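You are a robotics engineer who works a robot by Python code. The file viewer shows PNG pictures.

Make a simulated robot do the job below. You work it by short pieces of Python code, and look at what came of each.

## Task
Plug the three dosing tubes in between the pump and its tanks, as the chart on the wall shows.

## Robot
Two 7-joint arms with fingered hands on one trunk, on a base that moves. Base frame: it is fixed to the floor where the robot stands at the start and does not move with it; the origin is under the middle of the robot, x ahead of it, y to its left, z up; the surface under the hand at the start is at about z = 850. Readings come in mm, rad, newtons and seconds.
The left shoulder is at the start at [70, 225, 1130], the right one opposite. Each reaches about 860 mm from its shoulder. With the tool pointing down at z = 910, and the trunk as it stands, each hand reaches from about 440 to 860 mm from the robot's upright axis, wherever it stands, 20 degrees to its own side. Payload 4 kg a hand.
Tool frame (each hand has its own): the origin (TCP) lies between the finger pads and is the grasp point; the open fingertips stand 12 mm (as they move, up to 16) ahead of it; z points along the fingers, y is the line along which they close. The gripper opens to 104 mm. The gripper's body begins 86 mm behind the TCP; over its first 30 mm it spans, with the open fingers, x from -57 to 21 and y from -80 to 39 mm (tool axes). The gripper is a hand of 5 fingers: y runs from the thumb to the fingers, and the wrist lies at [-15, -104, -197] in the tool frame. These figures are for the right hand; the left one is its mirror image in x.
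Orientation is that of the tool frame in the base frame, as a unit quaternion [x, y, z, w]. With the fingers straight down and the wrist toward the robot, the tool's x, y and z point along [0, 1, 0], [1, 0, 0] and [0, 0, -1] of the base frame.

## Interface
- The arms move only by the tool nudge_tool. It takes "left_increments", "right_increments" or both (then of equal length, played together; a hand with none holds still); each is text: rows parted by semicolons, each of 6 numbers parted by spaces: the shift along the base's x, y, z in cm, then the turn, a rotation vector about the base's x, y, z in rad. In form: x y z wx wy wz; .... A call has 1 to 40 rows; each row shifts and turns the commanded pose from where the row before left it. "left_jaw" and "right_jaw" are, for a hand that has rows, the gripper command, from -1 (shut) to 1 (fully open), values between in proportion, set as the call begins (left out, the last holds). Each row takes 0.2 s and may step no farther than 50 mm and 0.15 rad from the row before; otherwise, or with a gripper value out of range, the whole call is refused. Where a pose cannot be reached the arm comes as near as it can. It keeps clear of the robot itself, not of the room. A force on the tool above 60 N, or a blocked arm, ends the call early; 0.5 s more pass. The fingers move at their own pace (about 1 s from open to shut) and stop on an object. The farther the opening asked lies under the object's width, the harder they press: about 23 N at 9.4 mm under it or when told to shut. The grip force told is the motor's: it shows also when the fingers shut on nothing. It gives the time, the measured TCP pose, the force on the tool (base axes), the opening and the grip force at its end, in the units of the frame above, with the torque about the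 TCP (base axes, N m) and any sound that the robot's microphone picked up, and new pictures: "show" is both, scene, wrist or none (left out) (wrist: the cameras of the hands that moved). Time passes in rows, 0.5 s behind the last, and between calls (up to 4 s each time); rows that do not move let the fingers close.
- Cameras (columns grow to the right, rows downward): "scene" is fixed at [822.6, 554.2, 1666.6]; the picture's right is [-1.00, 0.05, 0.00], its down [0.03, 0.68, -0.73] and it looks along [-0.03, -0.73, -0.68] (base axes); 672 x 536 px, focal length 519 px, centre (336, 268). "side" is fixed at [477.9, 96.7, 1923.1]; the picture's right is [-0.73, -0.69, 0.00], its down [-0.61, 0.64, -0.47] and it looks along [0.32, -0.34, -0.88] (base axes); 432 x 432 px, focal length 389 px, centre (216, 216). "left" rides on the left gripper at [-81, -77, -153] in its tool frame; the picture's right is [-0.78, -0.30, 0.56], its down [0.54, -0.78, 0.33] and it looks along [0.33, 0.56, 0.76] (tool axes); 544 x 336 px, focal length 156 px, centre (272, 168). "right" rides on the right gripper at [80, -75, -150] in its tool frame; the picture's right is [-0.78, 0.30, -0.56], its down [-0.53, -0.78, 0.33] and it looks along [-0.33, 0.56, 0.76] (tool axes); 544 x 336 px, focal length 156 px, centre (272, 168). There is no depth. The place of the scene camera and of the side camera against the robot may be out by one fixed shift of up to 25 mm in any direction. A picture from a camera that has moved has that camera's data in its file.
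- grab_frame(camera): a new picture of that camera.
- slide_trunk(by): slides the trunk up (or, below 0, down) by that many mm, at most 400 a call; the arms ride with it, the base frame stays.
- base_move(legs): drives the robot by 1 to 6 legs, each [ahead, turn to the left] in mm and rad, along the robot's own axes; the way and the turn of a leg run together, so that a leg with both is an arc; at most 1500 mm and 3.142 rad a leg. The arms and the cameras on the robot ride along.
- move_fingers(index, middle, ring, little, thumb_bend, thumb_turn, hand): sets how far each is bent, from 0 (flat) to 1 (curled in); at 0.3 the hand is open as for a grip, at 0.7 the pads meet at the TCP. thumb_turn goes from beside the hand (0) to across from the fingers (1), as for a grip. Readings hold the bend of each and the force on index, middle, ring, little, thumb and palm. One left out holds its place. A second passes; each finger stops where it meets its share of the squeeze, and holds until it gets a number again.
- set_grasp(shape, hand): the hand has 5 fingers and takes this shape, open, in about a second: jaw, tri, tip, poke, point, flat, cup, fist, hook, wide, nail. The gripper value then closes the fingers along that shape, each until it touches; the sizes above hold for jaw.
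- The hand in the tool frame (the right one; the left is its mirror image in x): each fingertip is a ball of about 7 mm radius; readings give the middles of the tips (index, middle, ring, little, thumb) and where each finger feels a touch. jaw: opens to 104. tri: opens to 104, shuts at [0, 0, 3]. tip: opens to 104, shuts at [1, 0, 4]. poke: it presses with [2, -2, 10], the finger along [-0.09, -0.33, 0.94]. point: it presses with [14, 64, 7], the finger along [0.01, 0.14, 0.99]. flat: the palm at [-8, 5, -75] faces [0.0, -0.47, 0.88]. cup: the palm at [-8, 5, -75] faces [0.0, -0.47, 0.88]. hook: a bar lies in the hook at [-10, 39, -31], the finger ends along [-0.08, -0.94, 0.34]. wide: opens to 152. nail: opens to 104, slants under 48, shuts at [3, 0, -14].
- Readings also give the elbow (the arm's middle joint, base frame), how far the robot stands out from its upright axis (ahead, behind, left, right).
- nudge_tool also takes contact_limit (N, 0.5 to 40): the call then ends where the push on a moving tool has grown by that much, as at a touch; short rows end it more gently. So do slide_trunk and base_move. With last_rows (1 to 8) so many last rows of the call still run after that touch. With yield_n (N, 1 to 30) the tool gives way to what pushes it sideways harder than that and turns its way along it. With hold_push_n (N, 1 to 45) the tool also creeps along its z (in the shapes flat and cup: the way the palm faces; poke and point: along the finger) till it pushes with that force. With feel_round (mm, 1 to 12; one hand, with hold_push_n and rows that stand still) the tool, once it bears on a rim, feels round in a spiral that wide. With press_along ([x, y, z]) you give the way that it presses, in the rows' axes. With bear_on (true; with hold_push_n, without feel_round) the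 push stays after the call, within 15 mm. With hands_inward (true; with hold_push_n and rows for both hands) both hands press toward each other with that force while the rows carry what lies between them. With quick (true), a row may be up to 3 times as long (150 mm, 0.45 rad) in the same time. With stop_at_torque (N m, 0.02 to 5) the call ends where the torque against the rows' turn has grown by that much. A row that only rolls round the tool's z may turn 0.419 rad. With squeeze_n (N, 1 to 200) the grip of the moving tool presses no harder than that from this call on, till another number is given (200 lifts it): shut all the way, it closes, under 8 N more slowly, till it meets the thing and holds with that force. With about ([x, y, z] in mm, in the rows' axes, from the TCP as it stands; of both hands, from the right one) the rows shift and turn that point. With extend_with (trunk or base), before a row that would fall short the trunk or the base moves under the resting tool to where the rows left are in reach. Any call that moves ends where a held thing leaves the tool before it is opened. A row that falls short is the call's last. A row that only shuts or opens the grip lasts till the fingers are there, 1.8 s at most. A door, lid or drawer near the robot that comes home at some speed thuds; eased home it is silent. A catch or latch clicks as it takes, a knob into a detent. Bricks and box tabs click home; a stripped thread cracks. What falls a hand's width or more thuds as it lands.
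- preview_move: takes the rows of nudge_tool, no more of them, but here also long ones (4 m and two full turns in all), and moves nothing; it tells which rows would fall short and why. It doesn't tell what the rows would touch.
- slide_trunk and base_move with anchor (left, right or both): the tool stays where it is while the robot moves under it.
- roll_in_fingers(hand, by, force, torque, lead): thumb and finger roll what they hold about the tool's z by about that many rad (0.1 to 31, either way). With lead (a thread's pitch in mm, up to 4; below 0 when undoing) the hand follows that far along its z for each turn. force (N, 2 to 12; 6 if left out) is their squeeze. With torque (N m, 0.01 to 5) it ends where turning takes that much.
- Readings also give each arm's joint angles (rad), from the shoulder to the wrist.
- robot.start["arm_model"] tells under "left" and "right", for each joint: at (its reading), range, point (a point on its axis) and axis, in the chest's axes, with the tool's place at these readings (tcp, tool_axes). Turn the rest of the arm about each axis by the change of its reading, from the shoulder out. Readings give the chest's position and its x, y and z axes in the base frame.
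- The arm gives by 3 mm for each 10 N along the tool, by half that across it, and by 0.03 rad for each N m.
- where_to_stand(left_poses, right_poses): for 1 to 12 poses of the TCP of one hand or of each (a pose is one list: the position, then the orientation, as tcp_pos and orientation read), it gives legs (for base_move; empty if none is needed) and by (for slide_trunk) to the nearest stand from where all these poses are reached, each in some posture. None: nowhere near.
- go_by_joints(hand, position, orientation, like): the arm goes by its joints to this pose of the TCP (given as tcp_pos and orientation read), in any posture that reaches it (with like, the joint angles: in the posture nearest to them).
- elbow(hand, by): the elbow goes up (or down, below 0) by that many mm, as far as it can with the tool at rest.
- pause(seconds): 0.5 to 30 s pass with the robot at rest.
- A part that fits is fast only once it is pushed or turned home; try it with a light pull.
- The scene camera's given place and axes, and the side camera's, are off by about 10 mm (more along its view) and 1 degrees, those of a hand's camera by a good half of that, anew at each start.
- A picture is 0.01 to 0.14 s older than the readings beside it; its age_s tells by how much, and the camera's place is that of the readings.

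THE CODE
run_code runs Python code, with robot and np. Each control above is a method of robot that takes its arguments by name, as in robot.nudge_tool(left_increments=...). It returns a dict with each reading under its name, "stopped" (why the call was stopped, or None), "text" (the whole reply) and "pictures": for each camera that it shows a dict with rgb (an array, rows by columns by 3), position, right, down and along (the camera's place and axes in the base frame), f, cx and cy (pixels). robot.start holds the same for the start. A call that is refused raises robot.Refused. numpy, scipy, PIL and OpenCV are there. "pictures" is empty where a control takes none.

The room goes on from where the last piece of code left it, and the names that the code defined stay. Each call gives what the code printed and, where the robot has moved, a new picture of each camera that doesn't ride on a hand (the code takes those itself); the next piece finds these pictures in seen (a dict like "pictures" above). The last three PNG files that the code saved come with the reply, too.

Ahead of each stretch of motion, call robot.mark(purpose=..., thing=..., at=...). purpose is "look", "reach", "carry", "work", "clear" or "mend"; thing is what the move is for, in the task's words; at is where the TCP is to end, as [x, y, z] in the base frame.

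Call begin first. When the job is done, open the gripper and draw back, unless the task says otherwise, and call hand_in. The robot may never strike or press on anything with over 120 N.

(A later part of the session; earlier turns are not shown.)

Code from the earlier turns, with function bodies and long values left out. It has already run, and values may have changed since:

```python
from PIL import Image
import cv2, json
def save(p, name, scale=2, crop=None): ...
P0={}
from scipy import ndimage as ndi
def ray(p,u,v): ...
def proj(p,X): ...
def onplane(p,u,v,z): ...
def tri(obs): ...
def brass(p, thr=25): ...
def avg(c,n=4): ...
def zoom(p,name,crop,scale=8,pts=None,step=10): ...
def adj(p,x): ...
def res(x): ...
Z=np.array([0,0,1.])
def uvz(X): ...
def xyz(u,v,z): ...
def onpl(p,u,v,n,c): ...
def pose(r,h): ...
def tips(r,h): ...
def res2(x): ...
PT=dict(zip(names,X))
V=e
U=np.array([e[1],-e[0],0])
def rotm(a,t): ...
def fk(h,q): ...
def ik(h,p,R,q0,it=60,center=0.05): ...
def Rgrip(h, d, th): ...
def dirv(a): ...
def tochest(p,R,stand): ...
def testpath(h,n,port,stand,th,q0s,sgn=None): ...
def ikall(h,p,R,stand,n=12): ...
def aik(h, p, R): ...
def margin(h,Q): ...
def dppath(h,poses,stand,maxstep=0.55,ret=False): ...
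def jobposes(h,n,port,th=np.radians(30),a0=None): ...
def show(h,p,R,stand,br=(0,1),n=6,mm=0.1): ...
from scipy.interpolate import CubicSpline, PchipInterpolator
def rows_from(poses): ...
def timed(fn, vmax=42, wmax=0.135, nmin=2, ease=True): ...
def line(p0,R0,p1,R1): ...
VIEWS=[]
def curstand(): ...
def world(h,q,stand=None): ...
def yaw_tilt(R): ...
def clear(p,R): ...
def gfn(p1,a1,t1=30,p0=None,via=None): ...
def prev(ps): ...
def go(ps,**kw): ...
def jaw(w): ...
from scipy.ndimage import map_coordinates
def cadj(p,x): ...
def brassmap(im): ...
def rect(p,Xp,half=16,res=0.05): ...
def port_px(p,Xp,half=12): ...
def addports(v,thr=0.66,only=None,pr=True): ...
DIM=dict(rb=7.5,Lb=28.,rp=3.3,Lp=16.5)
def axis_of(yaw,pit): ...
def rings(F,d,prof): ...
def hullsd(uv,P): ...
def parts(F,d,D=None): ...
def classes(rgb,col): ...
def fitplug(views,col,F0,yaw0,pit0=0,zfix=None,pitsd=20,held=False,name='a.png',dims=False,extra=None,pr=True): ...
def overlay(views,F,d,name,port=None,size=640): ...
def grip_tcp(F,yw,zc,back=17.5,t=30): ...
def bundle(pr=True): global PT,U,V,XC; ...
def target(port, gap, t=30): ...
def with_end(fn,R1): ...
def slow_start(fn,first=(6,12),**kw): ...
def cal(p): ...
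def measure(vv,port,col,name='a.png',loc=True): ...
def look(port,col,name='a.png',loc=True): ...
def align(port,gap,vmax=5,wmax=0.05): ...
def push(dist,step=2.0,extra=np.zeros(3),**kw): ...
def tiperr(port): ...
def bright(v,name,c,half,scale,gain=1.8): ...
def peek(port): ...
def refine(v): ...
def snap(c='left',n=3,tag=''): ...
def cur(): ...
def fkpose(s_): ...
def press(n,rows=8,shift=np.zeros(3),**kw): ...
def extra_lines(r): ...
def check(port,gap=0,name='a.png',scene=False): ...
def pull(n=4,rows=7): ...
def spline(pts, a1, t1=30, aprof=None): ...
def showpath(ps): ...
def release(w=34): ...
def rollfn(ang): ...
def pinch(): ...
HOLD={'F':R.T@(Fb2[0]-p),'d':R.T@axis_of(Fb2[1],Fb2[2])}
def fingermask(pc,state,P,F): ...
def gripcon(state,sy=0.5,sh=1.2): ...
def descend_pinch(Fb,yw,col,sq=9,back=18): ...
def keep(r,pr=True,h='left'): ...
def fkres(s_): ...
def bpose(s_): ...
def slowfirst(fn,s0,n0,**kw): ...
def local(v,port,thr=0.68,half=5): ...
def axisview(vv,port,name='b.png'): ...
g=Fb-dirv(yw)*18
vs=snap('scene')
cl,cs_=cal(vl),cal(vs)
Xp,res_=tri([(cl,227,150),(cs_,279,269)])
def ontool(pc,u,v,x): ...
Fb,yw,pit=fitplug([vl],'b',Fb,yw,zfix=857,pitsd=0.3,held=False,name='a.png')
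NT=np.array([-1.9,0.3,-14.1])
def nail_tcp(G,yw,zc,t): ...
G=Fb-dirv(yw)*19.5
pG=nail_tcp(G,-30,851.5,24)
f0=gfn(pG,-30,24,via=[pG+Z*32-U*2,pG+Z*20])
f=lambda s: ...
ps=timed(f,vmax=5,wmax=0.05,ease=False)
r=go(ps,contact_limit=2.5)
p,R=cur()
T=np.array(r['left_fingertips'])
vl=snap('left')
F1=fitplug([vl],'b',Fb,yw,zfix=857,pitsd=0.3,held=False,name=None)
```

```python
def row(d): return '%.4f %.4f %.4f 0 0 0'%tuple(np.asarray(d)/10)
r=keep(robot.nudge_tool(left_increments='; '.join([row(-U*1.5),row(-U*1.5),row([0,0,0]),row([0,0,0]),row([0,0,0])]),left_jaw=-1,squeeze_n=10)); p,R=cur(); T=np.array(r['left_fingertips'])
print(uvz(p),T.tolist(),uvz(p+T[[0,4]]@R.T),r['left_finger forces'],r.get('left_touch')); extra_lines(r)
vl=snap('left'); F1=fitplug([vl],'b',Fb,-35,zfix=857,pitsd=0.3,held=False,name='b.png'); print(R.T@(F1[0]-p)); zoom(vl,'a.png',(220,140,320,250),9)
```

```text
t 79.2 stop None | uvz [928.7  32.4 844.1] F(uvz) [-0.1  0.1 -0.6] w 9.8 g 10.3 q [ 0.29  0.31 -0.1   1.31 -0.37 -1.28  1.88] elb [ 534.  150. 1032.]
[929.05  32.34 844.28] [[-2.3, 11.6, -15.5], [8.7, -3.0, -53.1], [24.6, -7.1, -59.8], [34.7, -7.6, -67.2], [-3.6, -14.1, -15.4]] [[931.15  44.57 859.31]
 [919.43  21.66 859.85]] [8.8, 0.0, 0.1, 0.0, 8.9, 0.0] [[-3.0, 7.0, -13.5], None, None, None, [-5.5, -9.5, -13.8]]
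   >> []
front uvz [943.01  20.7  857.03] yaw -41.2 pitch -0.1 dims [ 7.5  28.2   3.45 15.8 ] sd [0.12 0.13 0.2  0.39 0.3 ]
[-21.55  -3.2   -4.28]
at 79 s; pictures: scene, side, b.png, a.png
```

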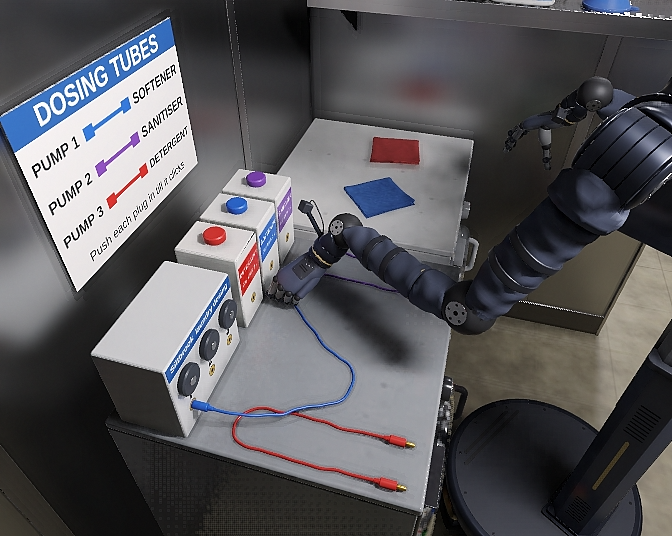

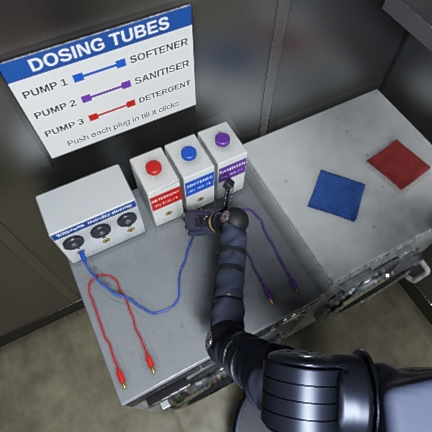

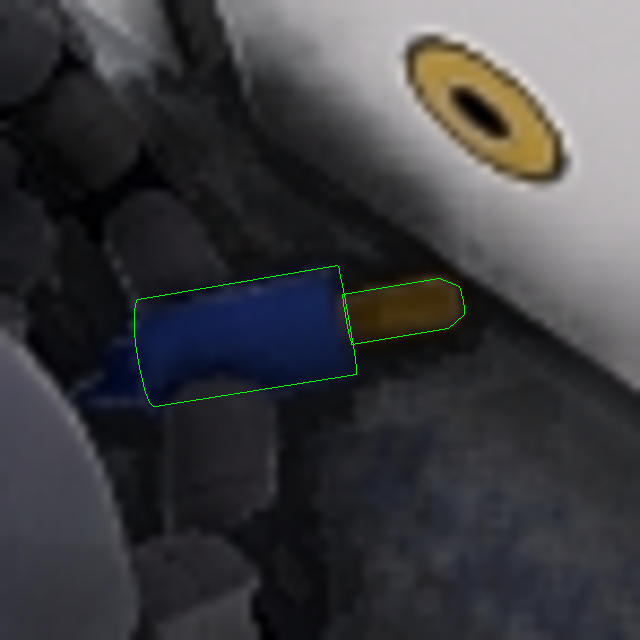

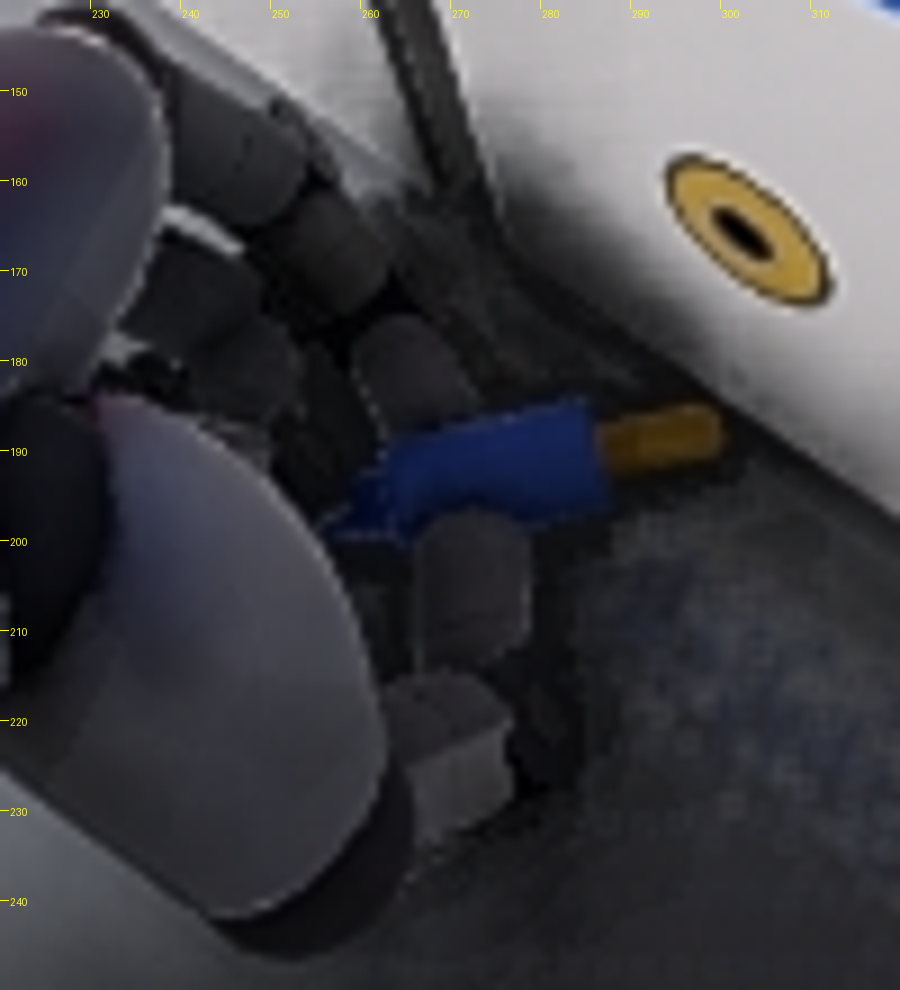

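```python
HOLD.update(F=R.T@(F1[0]+Z*0.8-p),d=R.T@axis_of(F1[1],0))
def tippath(port,gap,via,t=24,aprof=lambda s:s*s*(3-2*s)):
    p,R=cur(); p1,R1=target(port,gap,t); tipt=HOLD['F']+HOLD['d']*DIM['Lp']
    a1,t1=yaw_tilt(R1); g=with_end(gfn(p1,a1,t1),R1)
    P=np.array([p+R@tipt]+list(via)+[p1+R1@tipt]); d=np.r_[0,np.cumsum(np.linalg.norm(np.diff(P,axis=0),axis=1)**0.5)]; d/=d[-1]; cs=CubicSpline(d,P,bc_type='natural')
    def fn(s):
        Rs=g(aprof(s))[1]; return cs(s)-Rs@tipt,Rs
    return fn,p1
t0=p+R@(HOLD['F']+HOLD['d']*DIM['Lp']); print(uvz(t0))
fn,p1=tippath('tS',11,[t0-U*9+Z*17,PT['tS']-U*16-Z*8],aprof=lambda s:np.clip((s-0.1)/0.9,0,1))
ps=timed(fn,vmax=8,wmax=0.09); showpath(ps)
robot.mark(purpose='carry',thing='blue dosing tube, plug to the softener tank',at=list(map(float,p1)))
r=go(ps); print(uvz(cur()[0]),uvz(p1),r['left_fingertips'][0],r['left_fingertips'][4],r['left_finger forces'],r.get('left_touch'))
def fingermask(pc,state,P,F):
    p,R=bpose(state); T=np.array(state['left_fingertips']); m=np.zeros(P.shape[:-1],bool)
    side=np.sign((pc['position']-p)@R[:,1]); A=np.array
    if state['left_shape']=='nail':
        caps=[(T[0],T[0]+A([-1,11,-9]),7.5),(T[0]+A([-1,11,-9]),T[0]+A([-3,30,-20]),10.),(T[0]+A([-3,30,-20]),A([-9.5,30,-79]),12.),(A([10,5,-31]),A([10,30,-34]),10.),(A([10,30,-34]),A([8,30,-80]),12.)] if side>0 else [(T[4]+A([0,1,1]),T[4]+A([0,-18,-7]),7.5),(A([10,5,-31]),A([10,5,-40]),9.)]
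    else:
        caps=[(T[0],T[0]+A([-3,16,-20]),9.5),(T[0]+A([-3,16,-20]),T[0]+A([-7,28,-42]),12.),(T[0]+A([-7,28,-42]),A([-13,25,-80]),13.),(T[0]+A([12,16,-25]),T[0]+A([40,16,-35]),14.)] if side>0 else [(T[4],T[4]+A([0,-9,-16]),10.),(T[4]+A([0,-9,-16]),T[4]+A([0,-22,-50]),12.)]
    for a,b,rad in caps:
        for s in np.linspace(0,1,10):
            X_=p+R@(a+(b-a)*s); m|=np.linalg.norm(P-proj(pc,X_),axis=-1)<rad*pc['f']/((X_-pc['position'])@pc['along'])*1.08+0.5
    return m
def gripcon(state,sy=0.6,sh=1.3):
    p,R=bpose(state); T=np.array(state['left_fingertips']); tc=state.get('left_touch')
    c=(T[0]+T[4])/2+np.array([0,0,2.])
    if tc and tc[0] is not None and tc[4] is not None: c=(np.array(tc[0])+np.array(tc[4]))/2
    cw=p+R@c
    def ex(F,d):
        e=(F+d*((cw-F)@d))-cw; h=Z-d*(d@Z); y=np.cross(h,d)
        return [e@y/sy*3,(e@h+0.7)/sh*3]
    return ex
if r['stopped'] is None: F,d,vv=look('tS','b'); axisview(vv,'tS')
```

```text
[954.9   10.3  857.83]
[929.  32. 844.] [-30.  24.] | [928.  32. 847.] [-30.  24.] | [925.  31. 851.] [-28.  24.] | [920.  29. 855.] [-23.  24.] | [917.  27. 860.] [-18.  24.] | [913.  24. 866.] [-13.  24.] | [911.  21. 871.] [-8. 24.] | [910.  18. 876.] [-4. 24.] | [910.  15. 880.] [ 1. 24.] | [911.  12. 883.] [ 6. 24.] | [913.  10. 885.] [10. 24.] | [914.   9. 886.] [11. 24.] | 
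t 81.8 stop None | uvz [913.1   8.1 887.3] F(uvz) [ 0.4 -0.9 -0.2] w 9.4 g 9.4 q [ 0.6   0.12 -0.07  1.   -0.6  -1.77  2.38] elb [ 576.   51. 1075.]
[913.55   8.43 886.73] [913.93   9.25 886.25] [-2.3, 11.6, -15.5] [-3.6, -14.1, -15.4] [9.1, 0.0, 0.0, 0.0, 8.9, 0.0] [[-3.2, 7.0, -13.6], None, None, None, [-4.9, -8.0, -14.6]]
port match [(0.62, None), (0.79, [-0.1, -0.1, 0.1])]
front uvz [931.54   7.77 901.12] yaw 0.8 pitch 1.4 dims [ 7.5  28.2   3.45 15.8 ] sd [0.12 0.12 0.23 0.47 0.9 ]
tip - port (uvz) [-11.57  -1.65   1.7 ] in tool [-21.87  -4.14  -5.95] [-0.91 -0.18  0.38] was [-21.88  -3.2   -5.01] [-0.89 -0.2   0.4 ]
at 82 s; pictures: scene, side, a.png, b.png
```

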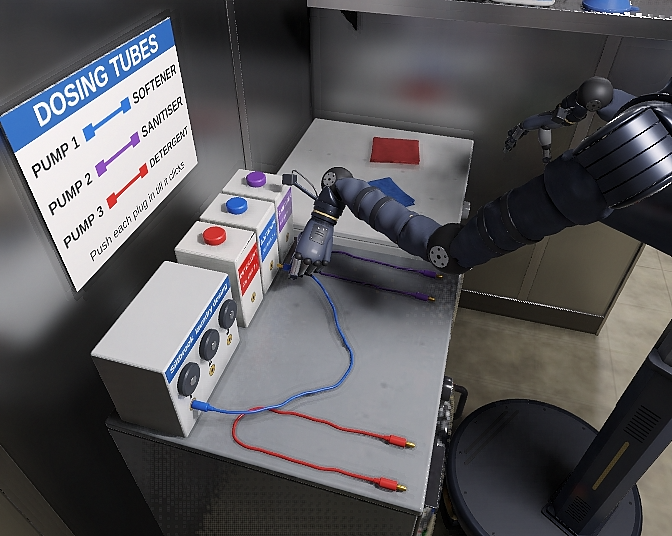

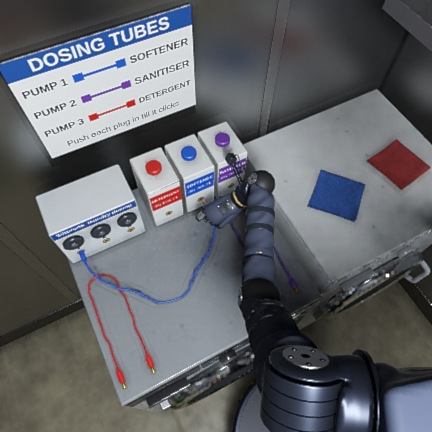

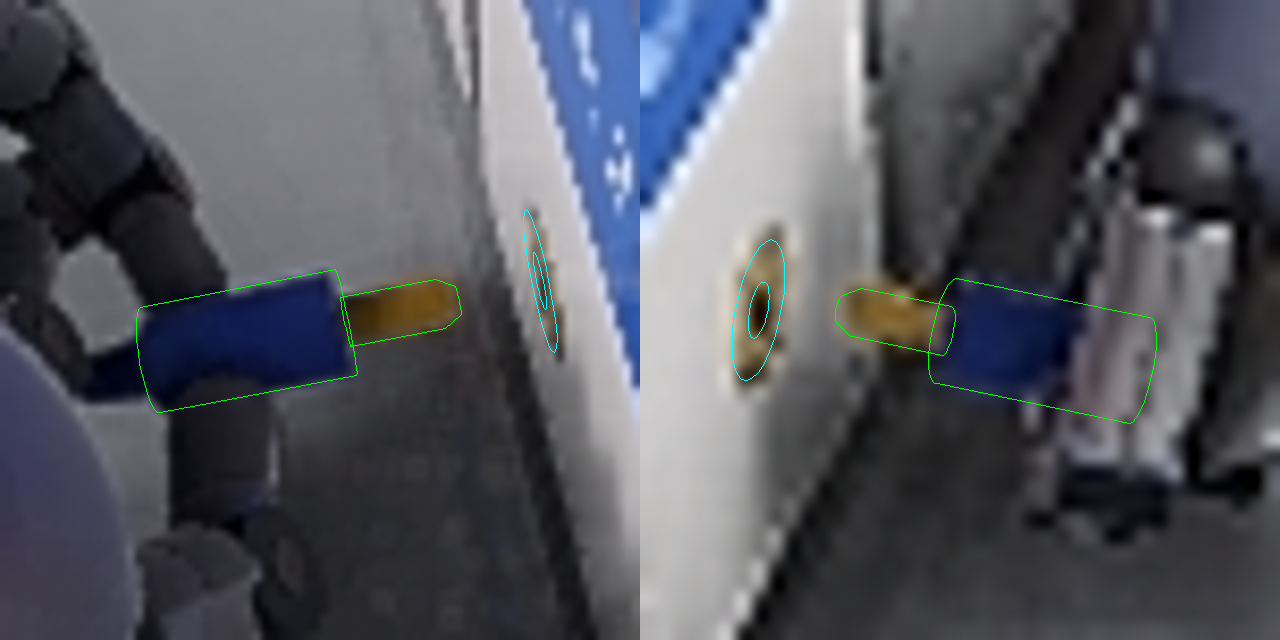

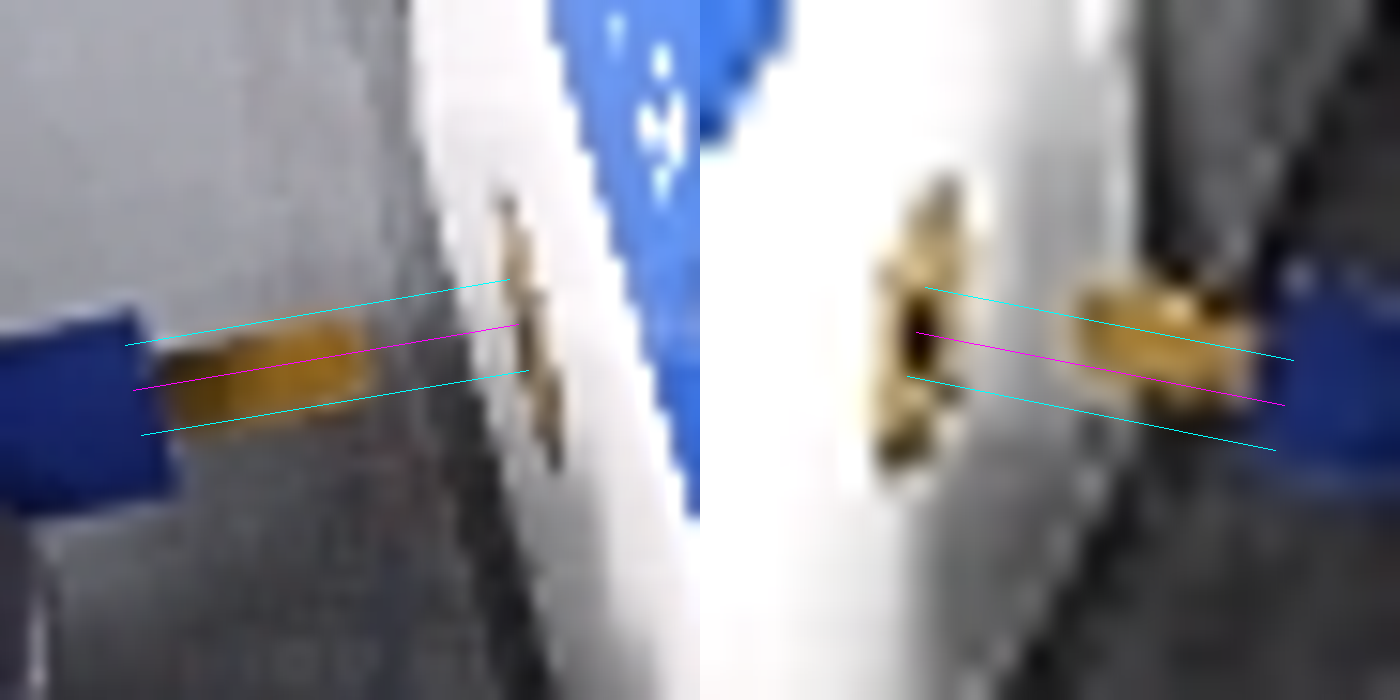

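```python
def slide(d,n=3,**kw):
    r=keep(robot.nudge_tool(left_increments='; '.join([row(np.asarray(d)/n)]*n),**kw)); print('   ',uvz(cur()[0]),r['left_finger forces'],r.get('left_touch')); extra_lines(r); return r
p0_=cur()[0]
r=slide(U*5.5+V*1.1-Z*2.0,3); print('moved',uvz(cur()[0]-p0_))
F,d,vv=look('tS','b'); axisview(vv,'tS')
```

```text
t 82.9 stop None | uvz [919.4  10.1 883.4] F(uvz) [-0.1 -0.9 -0.4] w 9.1 g 10.1 q [ 0.62  0.12 -0.07  0.96 -0.6  -1.75  2.39] elb [ 581.   52. 1074.]
    [919.34   9.7  883.5 ] [9.1, 0.1, 0.1, 0.0, 9.1, 0.0] [[-3.1, 6.7, -13.7], None, None, None, [-3.6, -8.5, -13.9]]
   >> []
moved [ 5.79  1.27 -3.23]
port match [(0.55, None), (0.74, [-0.3, 0.0, -0.2])]
front uvz [937.05   8.26 897.34] yaw -0.8 pitch -0.4 dims [ 7.5  28.2   3.45 15.8 ] sd [0.12 0.12 0.24 0.46 0.91]
tip - port (uvz) [-6.05 -1.6  -2.58] in tool [-21.27  -4.79  -5.61] [-0.89 -0.2   0.41] was [-21.87  -4.14  -5.95] [-0.91 -0.18  0.38]
at 83 s; pictures: scene, side, a.png, b.png
```

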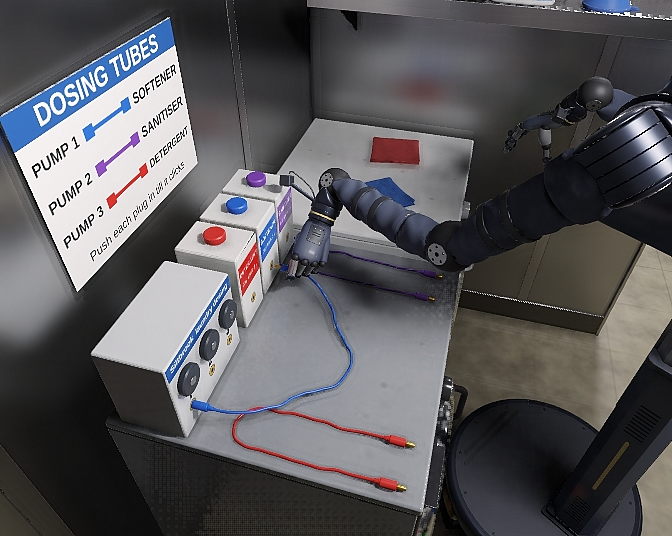

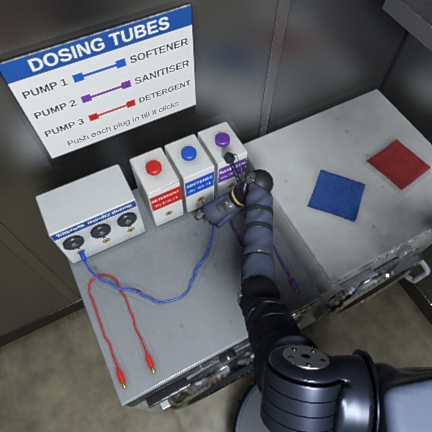

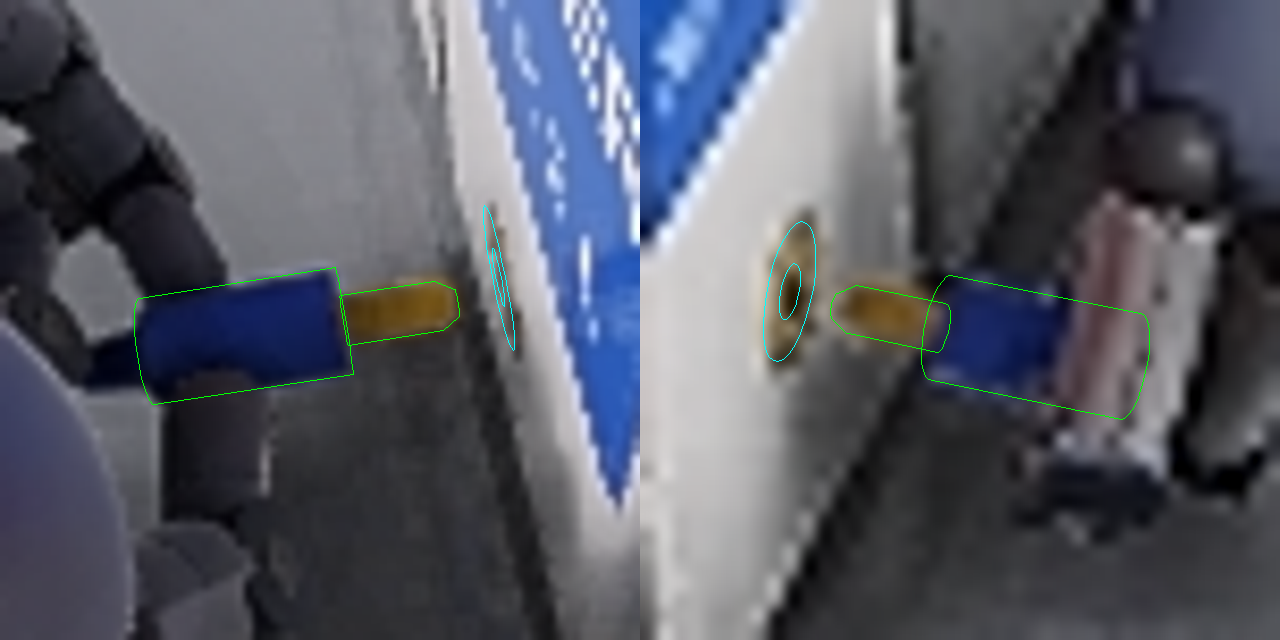

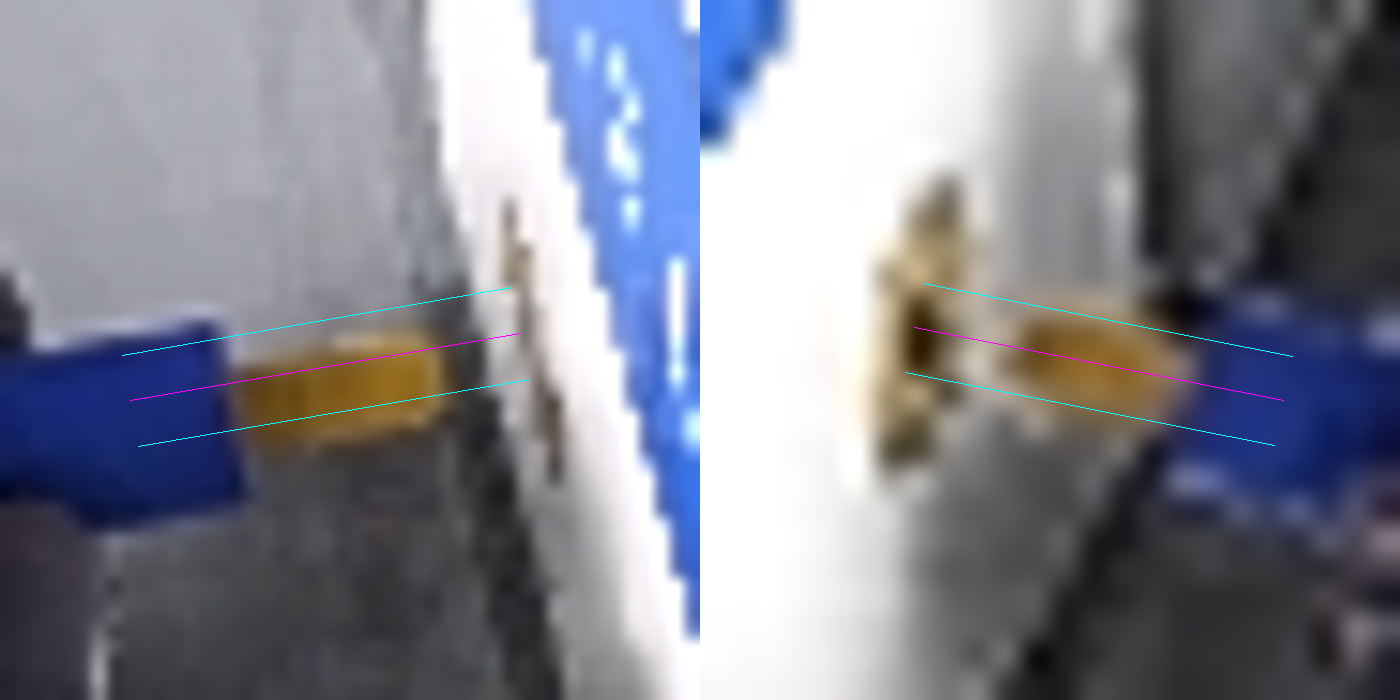

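```python
def enter(corr,dist=13,limit=3):
    rows=[row(U*1.0+corr*0.6),row(U*1.0+corr*0.4)]+[row(U*1.8)]*int(round((dist-2)/1.8))
    p0_=cur()[0]; r=keep(robot.nudge_tool(left_increments='; '.join(rows),contact_limit=limit)); print('   moved',uvz(cur()[0]-p0_),uvz(cur()[0]),r['left_fingertips'][0],r['left_fingertips'][4],r['left_finger forces'],r.get('left_touch')); extra_lines(r); return r
robot.mark(purpose='work',thing='blue dosing tube, push plug into the softener tank',at=list(map(float,cur()[0]+U*22)))
r=enter(V*1.2+Z*1.1,14.5)
vv=[snap('left'),snap('scene')]; axisview(vv,'tS')
```

```text
t 85.4 stop stopped in row 9 (left hand): the force on the tool changed by as much as was asked; the commanded pose now lies on the row's line, as far along as the tool got | uvz [932.1  10.7 884.7] F(uvz) [-0.7  1.4 -0.6] w 9.0 g 10.4 q [ 0.67  0.13 -0.06  0.89 -0.6  -1.71  2.4 ] elb [ 593.   46. 1084.]
   moved [12.87  1.53  0.76] [932.21  11.23 884.26] [-2.3, 11.6, -15.5] [-2.5, -14.2, -14.9] [9.2, 0.1, 0.0, 0.0, 8.6, 0.0] [[-3.3, 6.5, -14.4], None, None, None, [-3.1, -8.4, -13.7]]
   >> ["stopped in row 9 (left hand): the force on the tool changed by as much as was asked; the commanded pose now lies on the row's line, as far along as the tool got"]
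at 85 s; pictures: scene, side, b.png
```

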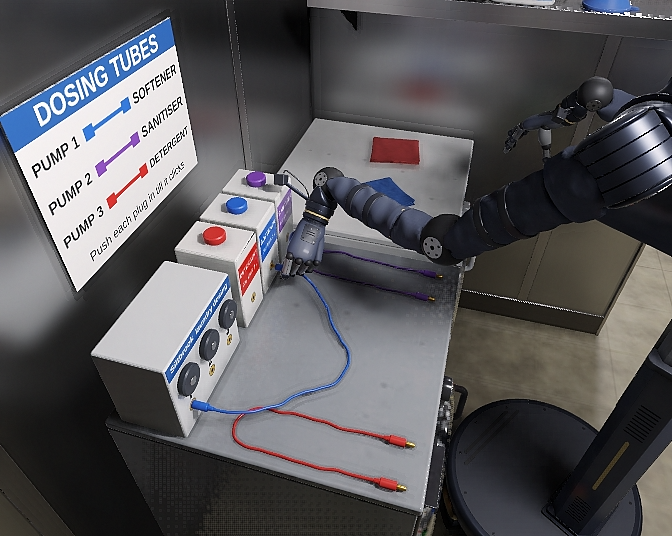

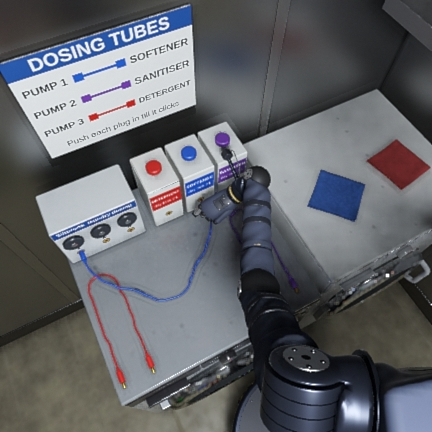

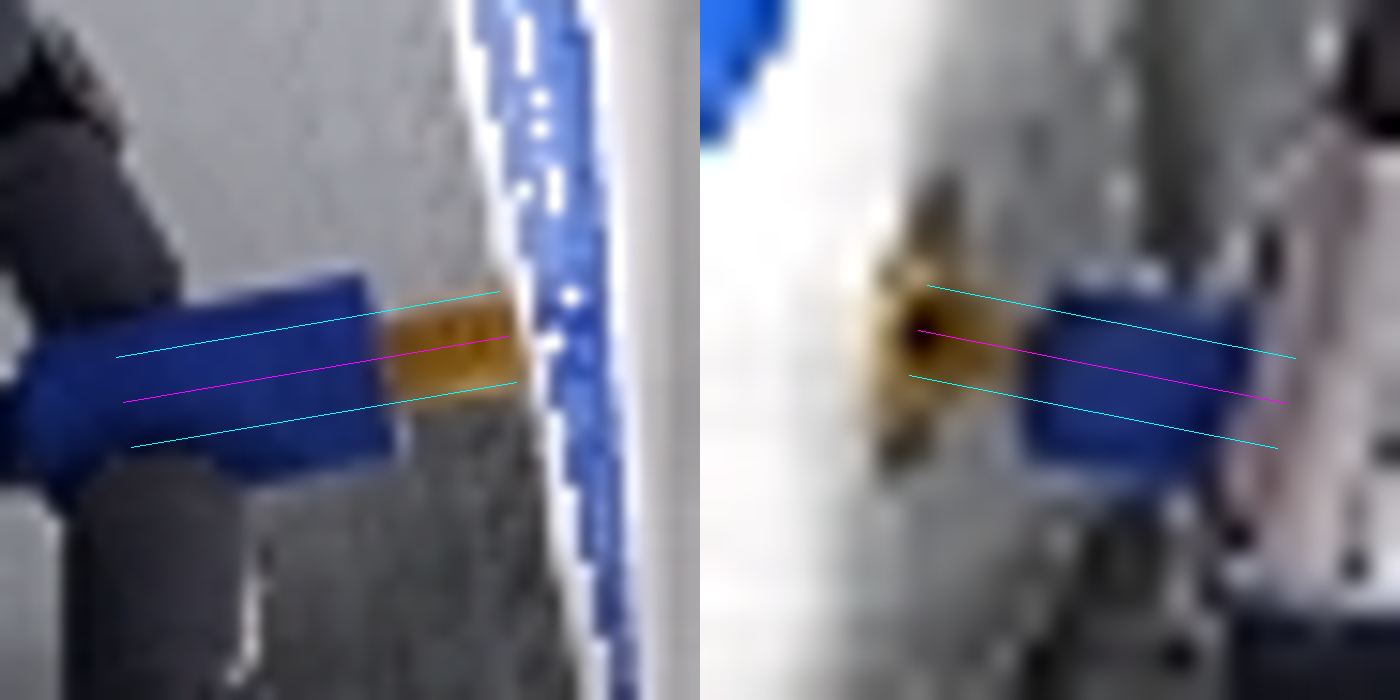

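```python
r=press(20,rows=10,squeeze_n=22)
vv=[snap('left'),snap('scene')]; axisview(vv,'tS')
```

```text
t 87.7 stop None | uvz [945.1  10.1 885.6] F(uvz) [-15.6   0.5   0.7] w 7.4 g 21.8 q [ 0.74  0.13 -0.06  0.75 -0.6  -1.66  2.42] elb [ 609.   38. 1103.]
    [945.63  10.25 885.49] tq [-0.02 -0.19  0.02] [-2.7, 10.4, -13.1] [-0.2, -12.2, -16.1] [21.3, 0.0, 0.1, 0.1, 20.9, 0.0] [[-2.9, 7.0, -13.7], None, None, None, [-2.2, -7.9, -13.1]] [-9.87, 4.2, 0.45]
   >> ['heard: snap']
at 88 s; pictures: scene, side, b.png
```

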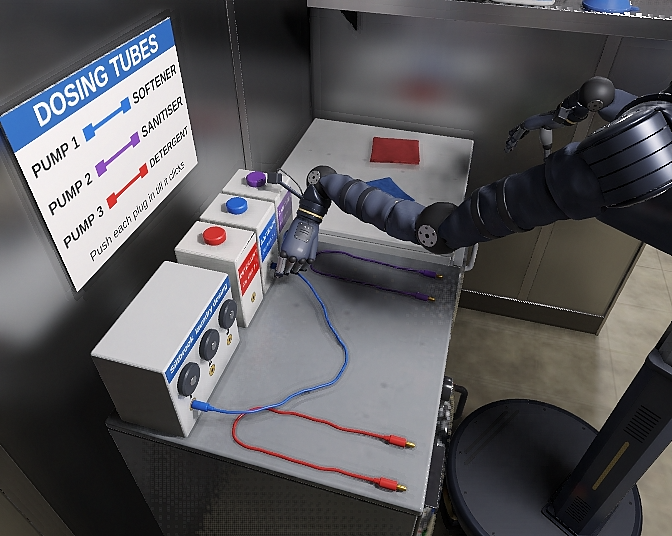

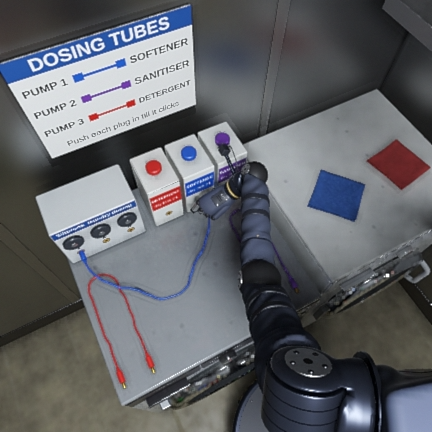

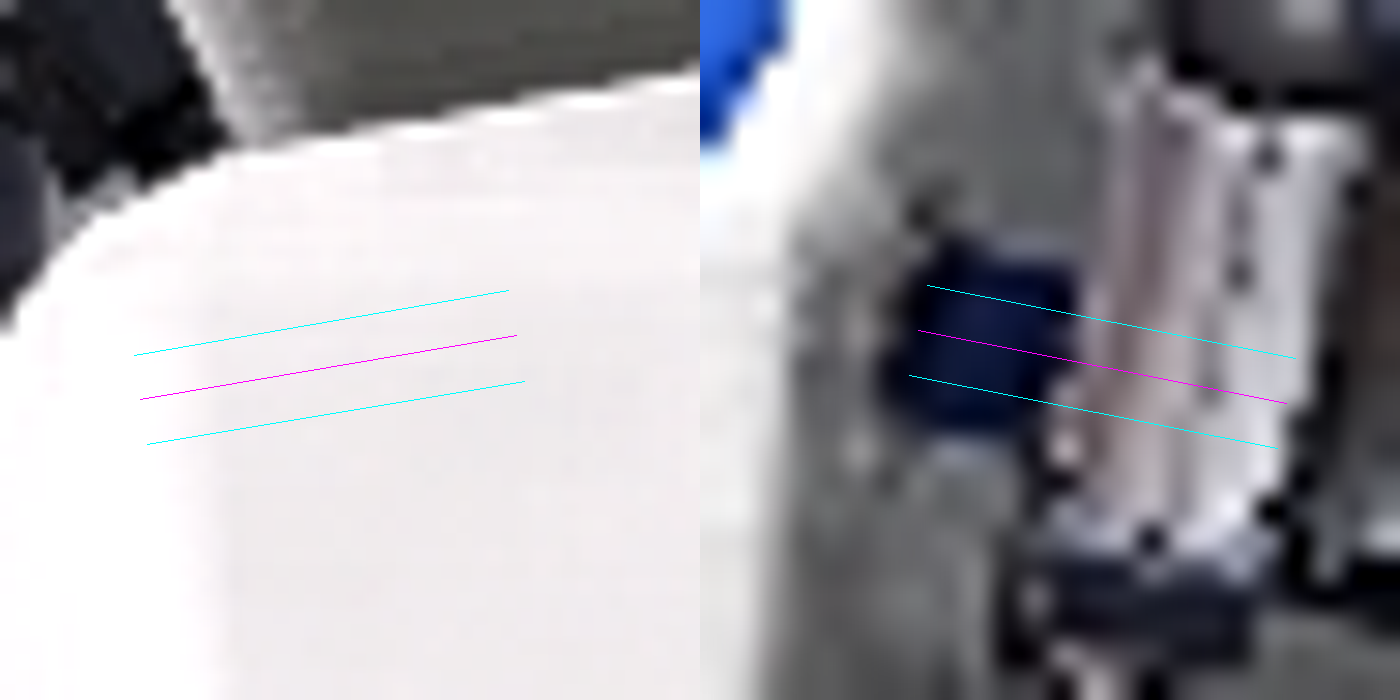

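```python
robot.mark(purpose='work',thing='blue dosing tube, light pull on the plug in the softener tank',at=list(map(float,cur()[0])))
r=pull()
vv=[snap('left'),snap('scene',tag='blue done')]; axisview(vv,'tS')
import scipy.sparse as sp
from scipy.sparse.csgraph import dijkstra
def topview(v,z=853,res=1.5):
    us=np.arange(980,520,-res); vs=np.arange(470,-200,-res); UU,VV=np.meshgrid(us,vs,indexing='ij')
    uv=proj(cal(v),UU[...,None]*U+VV[...,None]*V+z*Z)
    return np.stack([map_coordinates(v['rgb'][...,c].astype(float),[uv[...,1]-.5,uv[...,0]-.5],order=1) for c in range(3)],-1).astype(np.uint8),us,vs
def trace(v,col,a,b):
    im,us,vs=topview(v); c=cv2.GaussianBlur(classes(im,col)[0],(0,0),1.2); cost=1/(c**2+0.01); H,W=c.shape; idx=np.arange(H*W).reshape(H,W)
    I=[];J=[];Wt=[]
    for di,dj in [(0,1),(1,0),(1,1),(1,-1)]:
        s1=(slice(0,H-di),slice(max(0,-dj),W-max(0,dj))); s2=(slice(di,H),slice(max(0,dj),W+min(0,dj)))
        I.append(idx[s1].ravel());J.append(idx[s2].ravel());Wt.append(((cost[s1]+cost[s2])*np.hypot(di,dj)).ravel())
    Gm=sp.coo_matrix((np.concatenate(Wt),(np.concatenate(I),np.concatenate(J))),shape=(H*W,H*W))
    ix=lambda q:idx[np.abs(us-q[0]).argmin(),np.abs(vs-q[1]).argmin()]
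    d,pre=dijkstra(Gm,directed=False,indices=ix(a),return_predecessors=True); k=ix(b); P=[]
    while k>=0: P.append((us[k//W],vs[k%W])); k=pre[k]
    P=ndi.gaussian_filter1d(np.array(P[::-1]),3,axis=0,mode='nearest'); return P
TR={}
for col,a,b in [('b',(803,259),(868,211)),('r',(593,409),(593,329)),('z',(605,-27),(599,-107))]:
    TR[col]=trace(P0['scene'],col,a,b); print(col,np.linalg.norm(np.diff(TR[col],axis=0),axis=1).sum())
vA=[v for v in VIEWS if v['cam']=='scene' and v['tag']=='above b2'][0]
Image.fromarray(np.vstack([np.hstack([topview(P0['scene'])[0],topview(vA)[0]]),np.hstack([topview(vv[1])[0],topview(snap('side'))[0]])])).resize((1788,1228)).save('a.png')
try:
    import mujoco; print('mujoco')
except Exception as e: print(e)
```

```text
t 89.3 stop None | uvz [942.4   9.9 885.6] F(uvz) [ 3.8 -0.4  0.5] w 6.2 g 21.8 q [ 0.7   0.13 -0.06  0.82 -0.6  -1.69  2.4 ] elb [ 599.   42. 1094.]
   pull: moved -4.1 [941.48  10.23 885.01] mean [1.82 0.53 0.06]
   >> []
b 629.6305971404006
r 636.7472116909538
z 635.9860048875607
mujoco
at 89 s; pictures: scene, side, b.png, a.png
```

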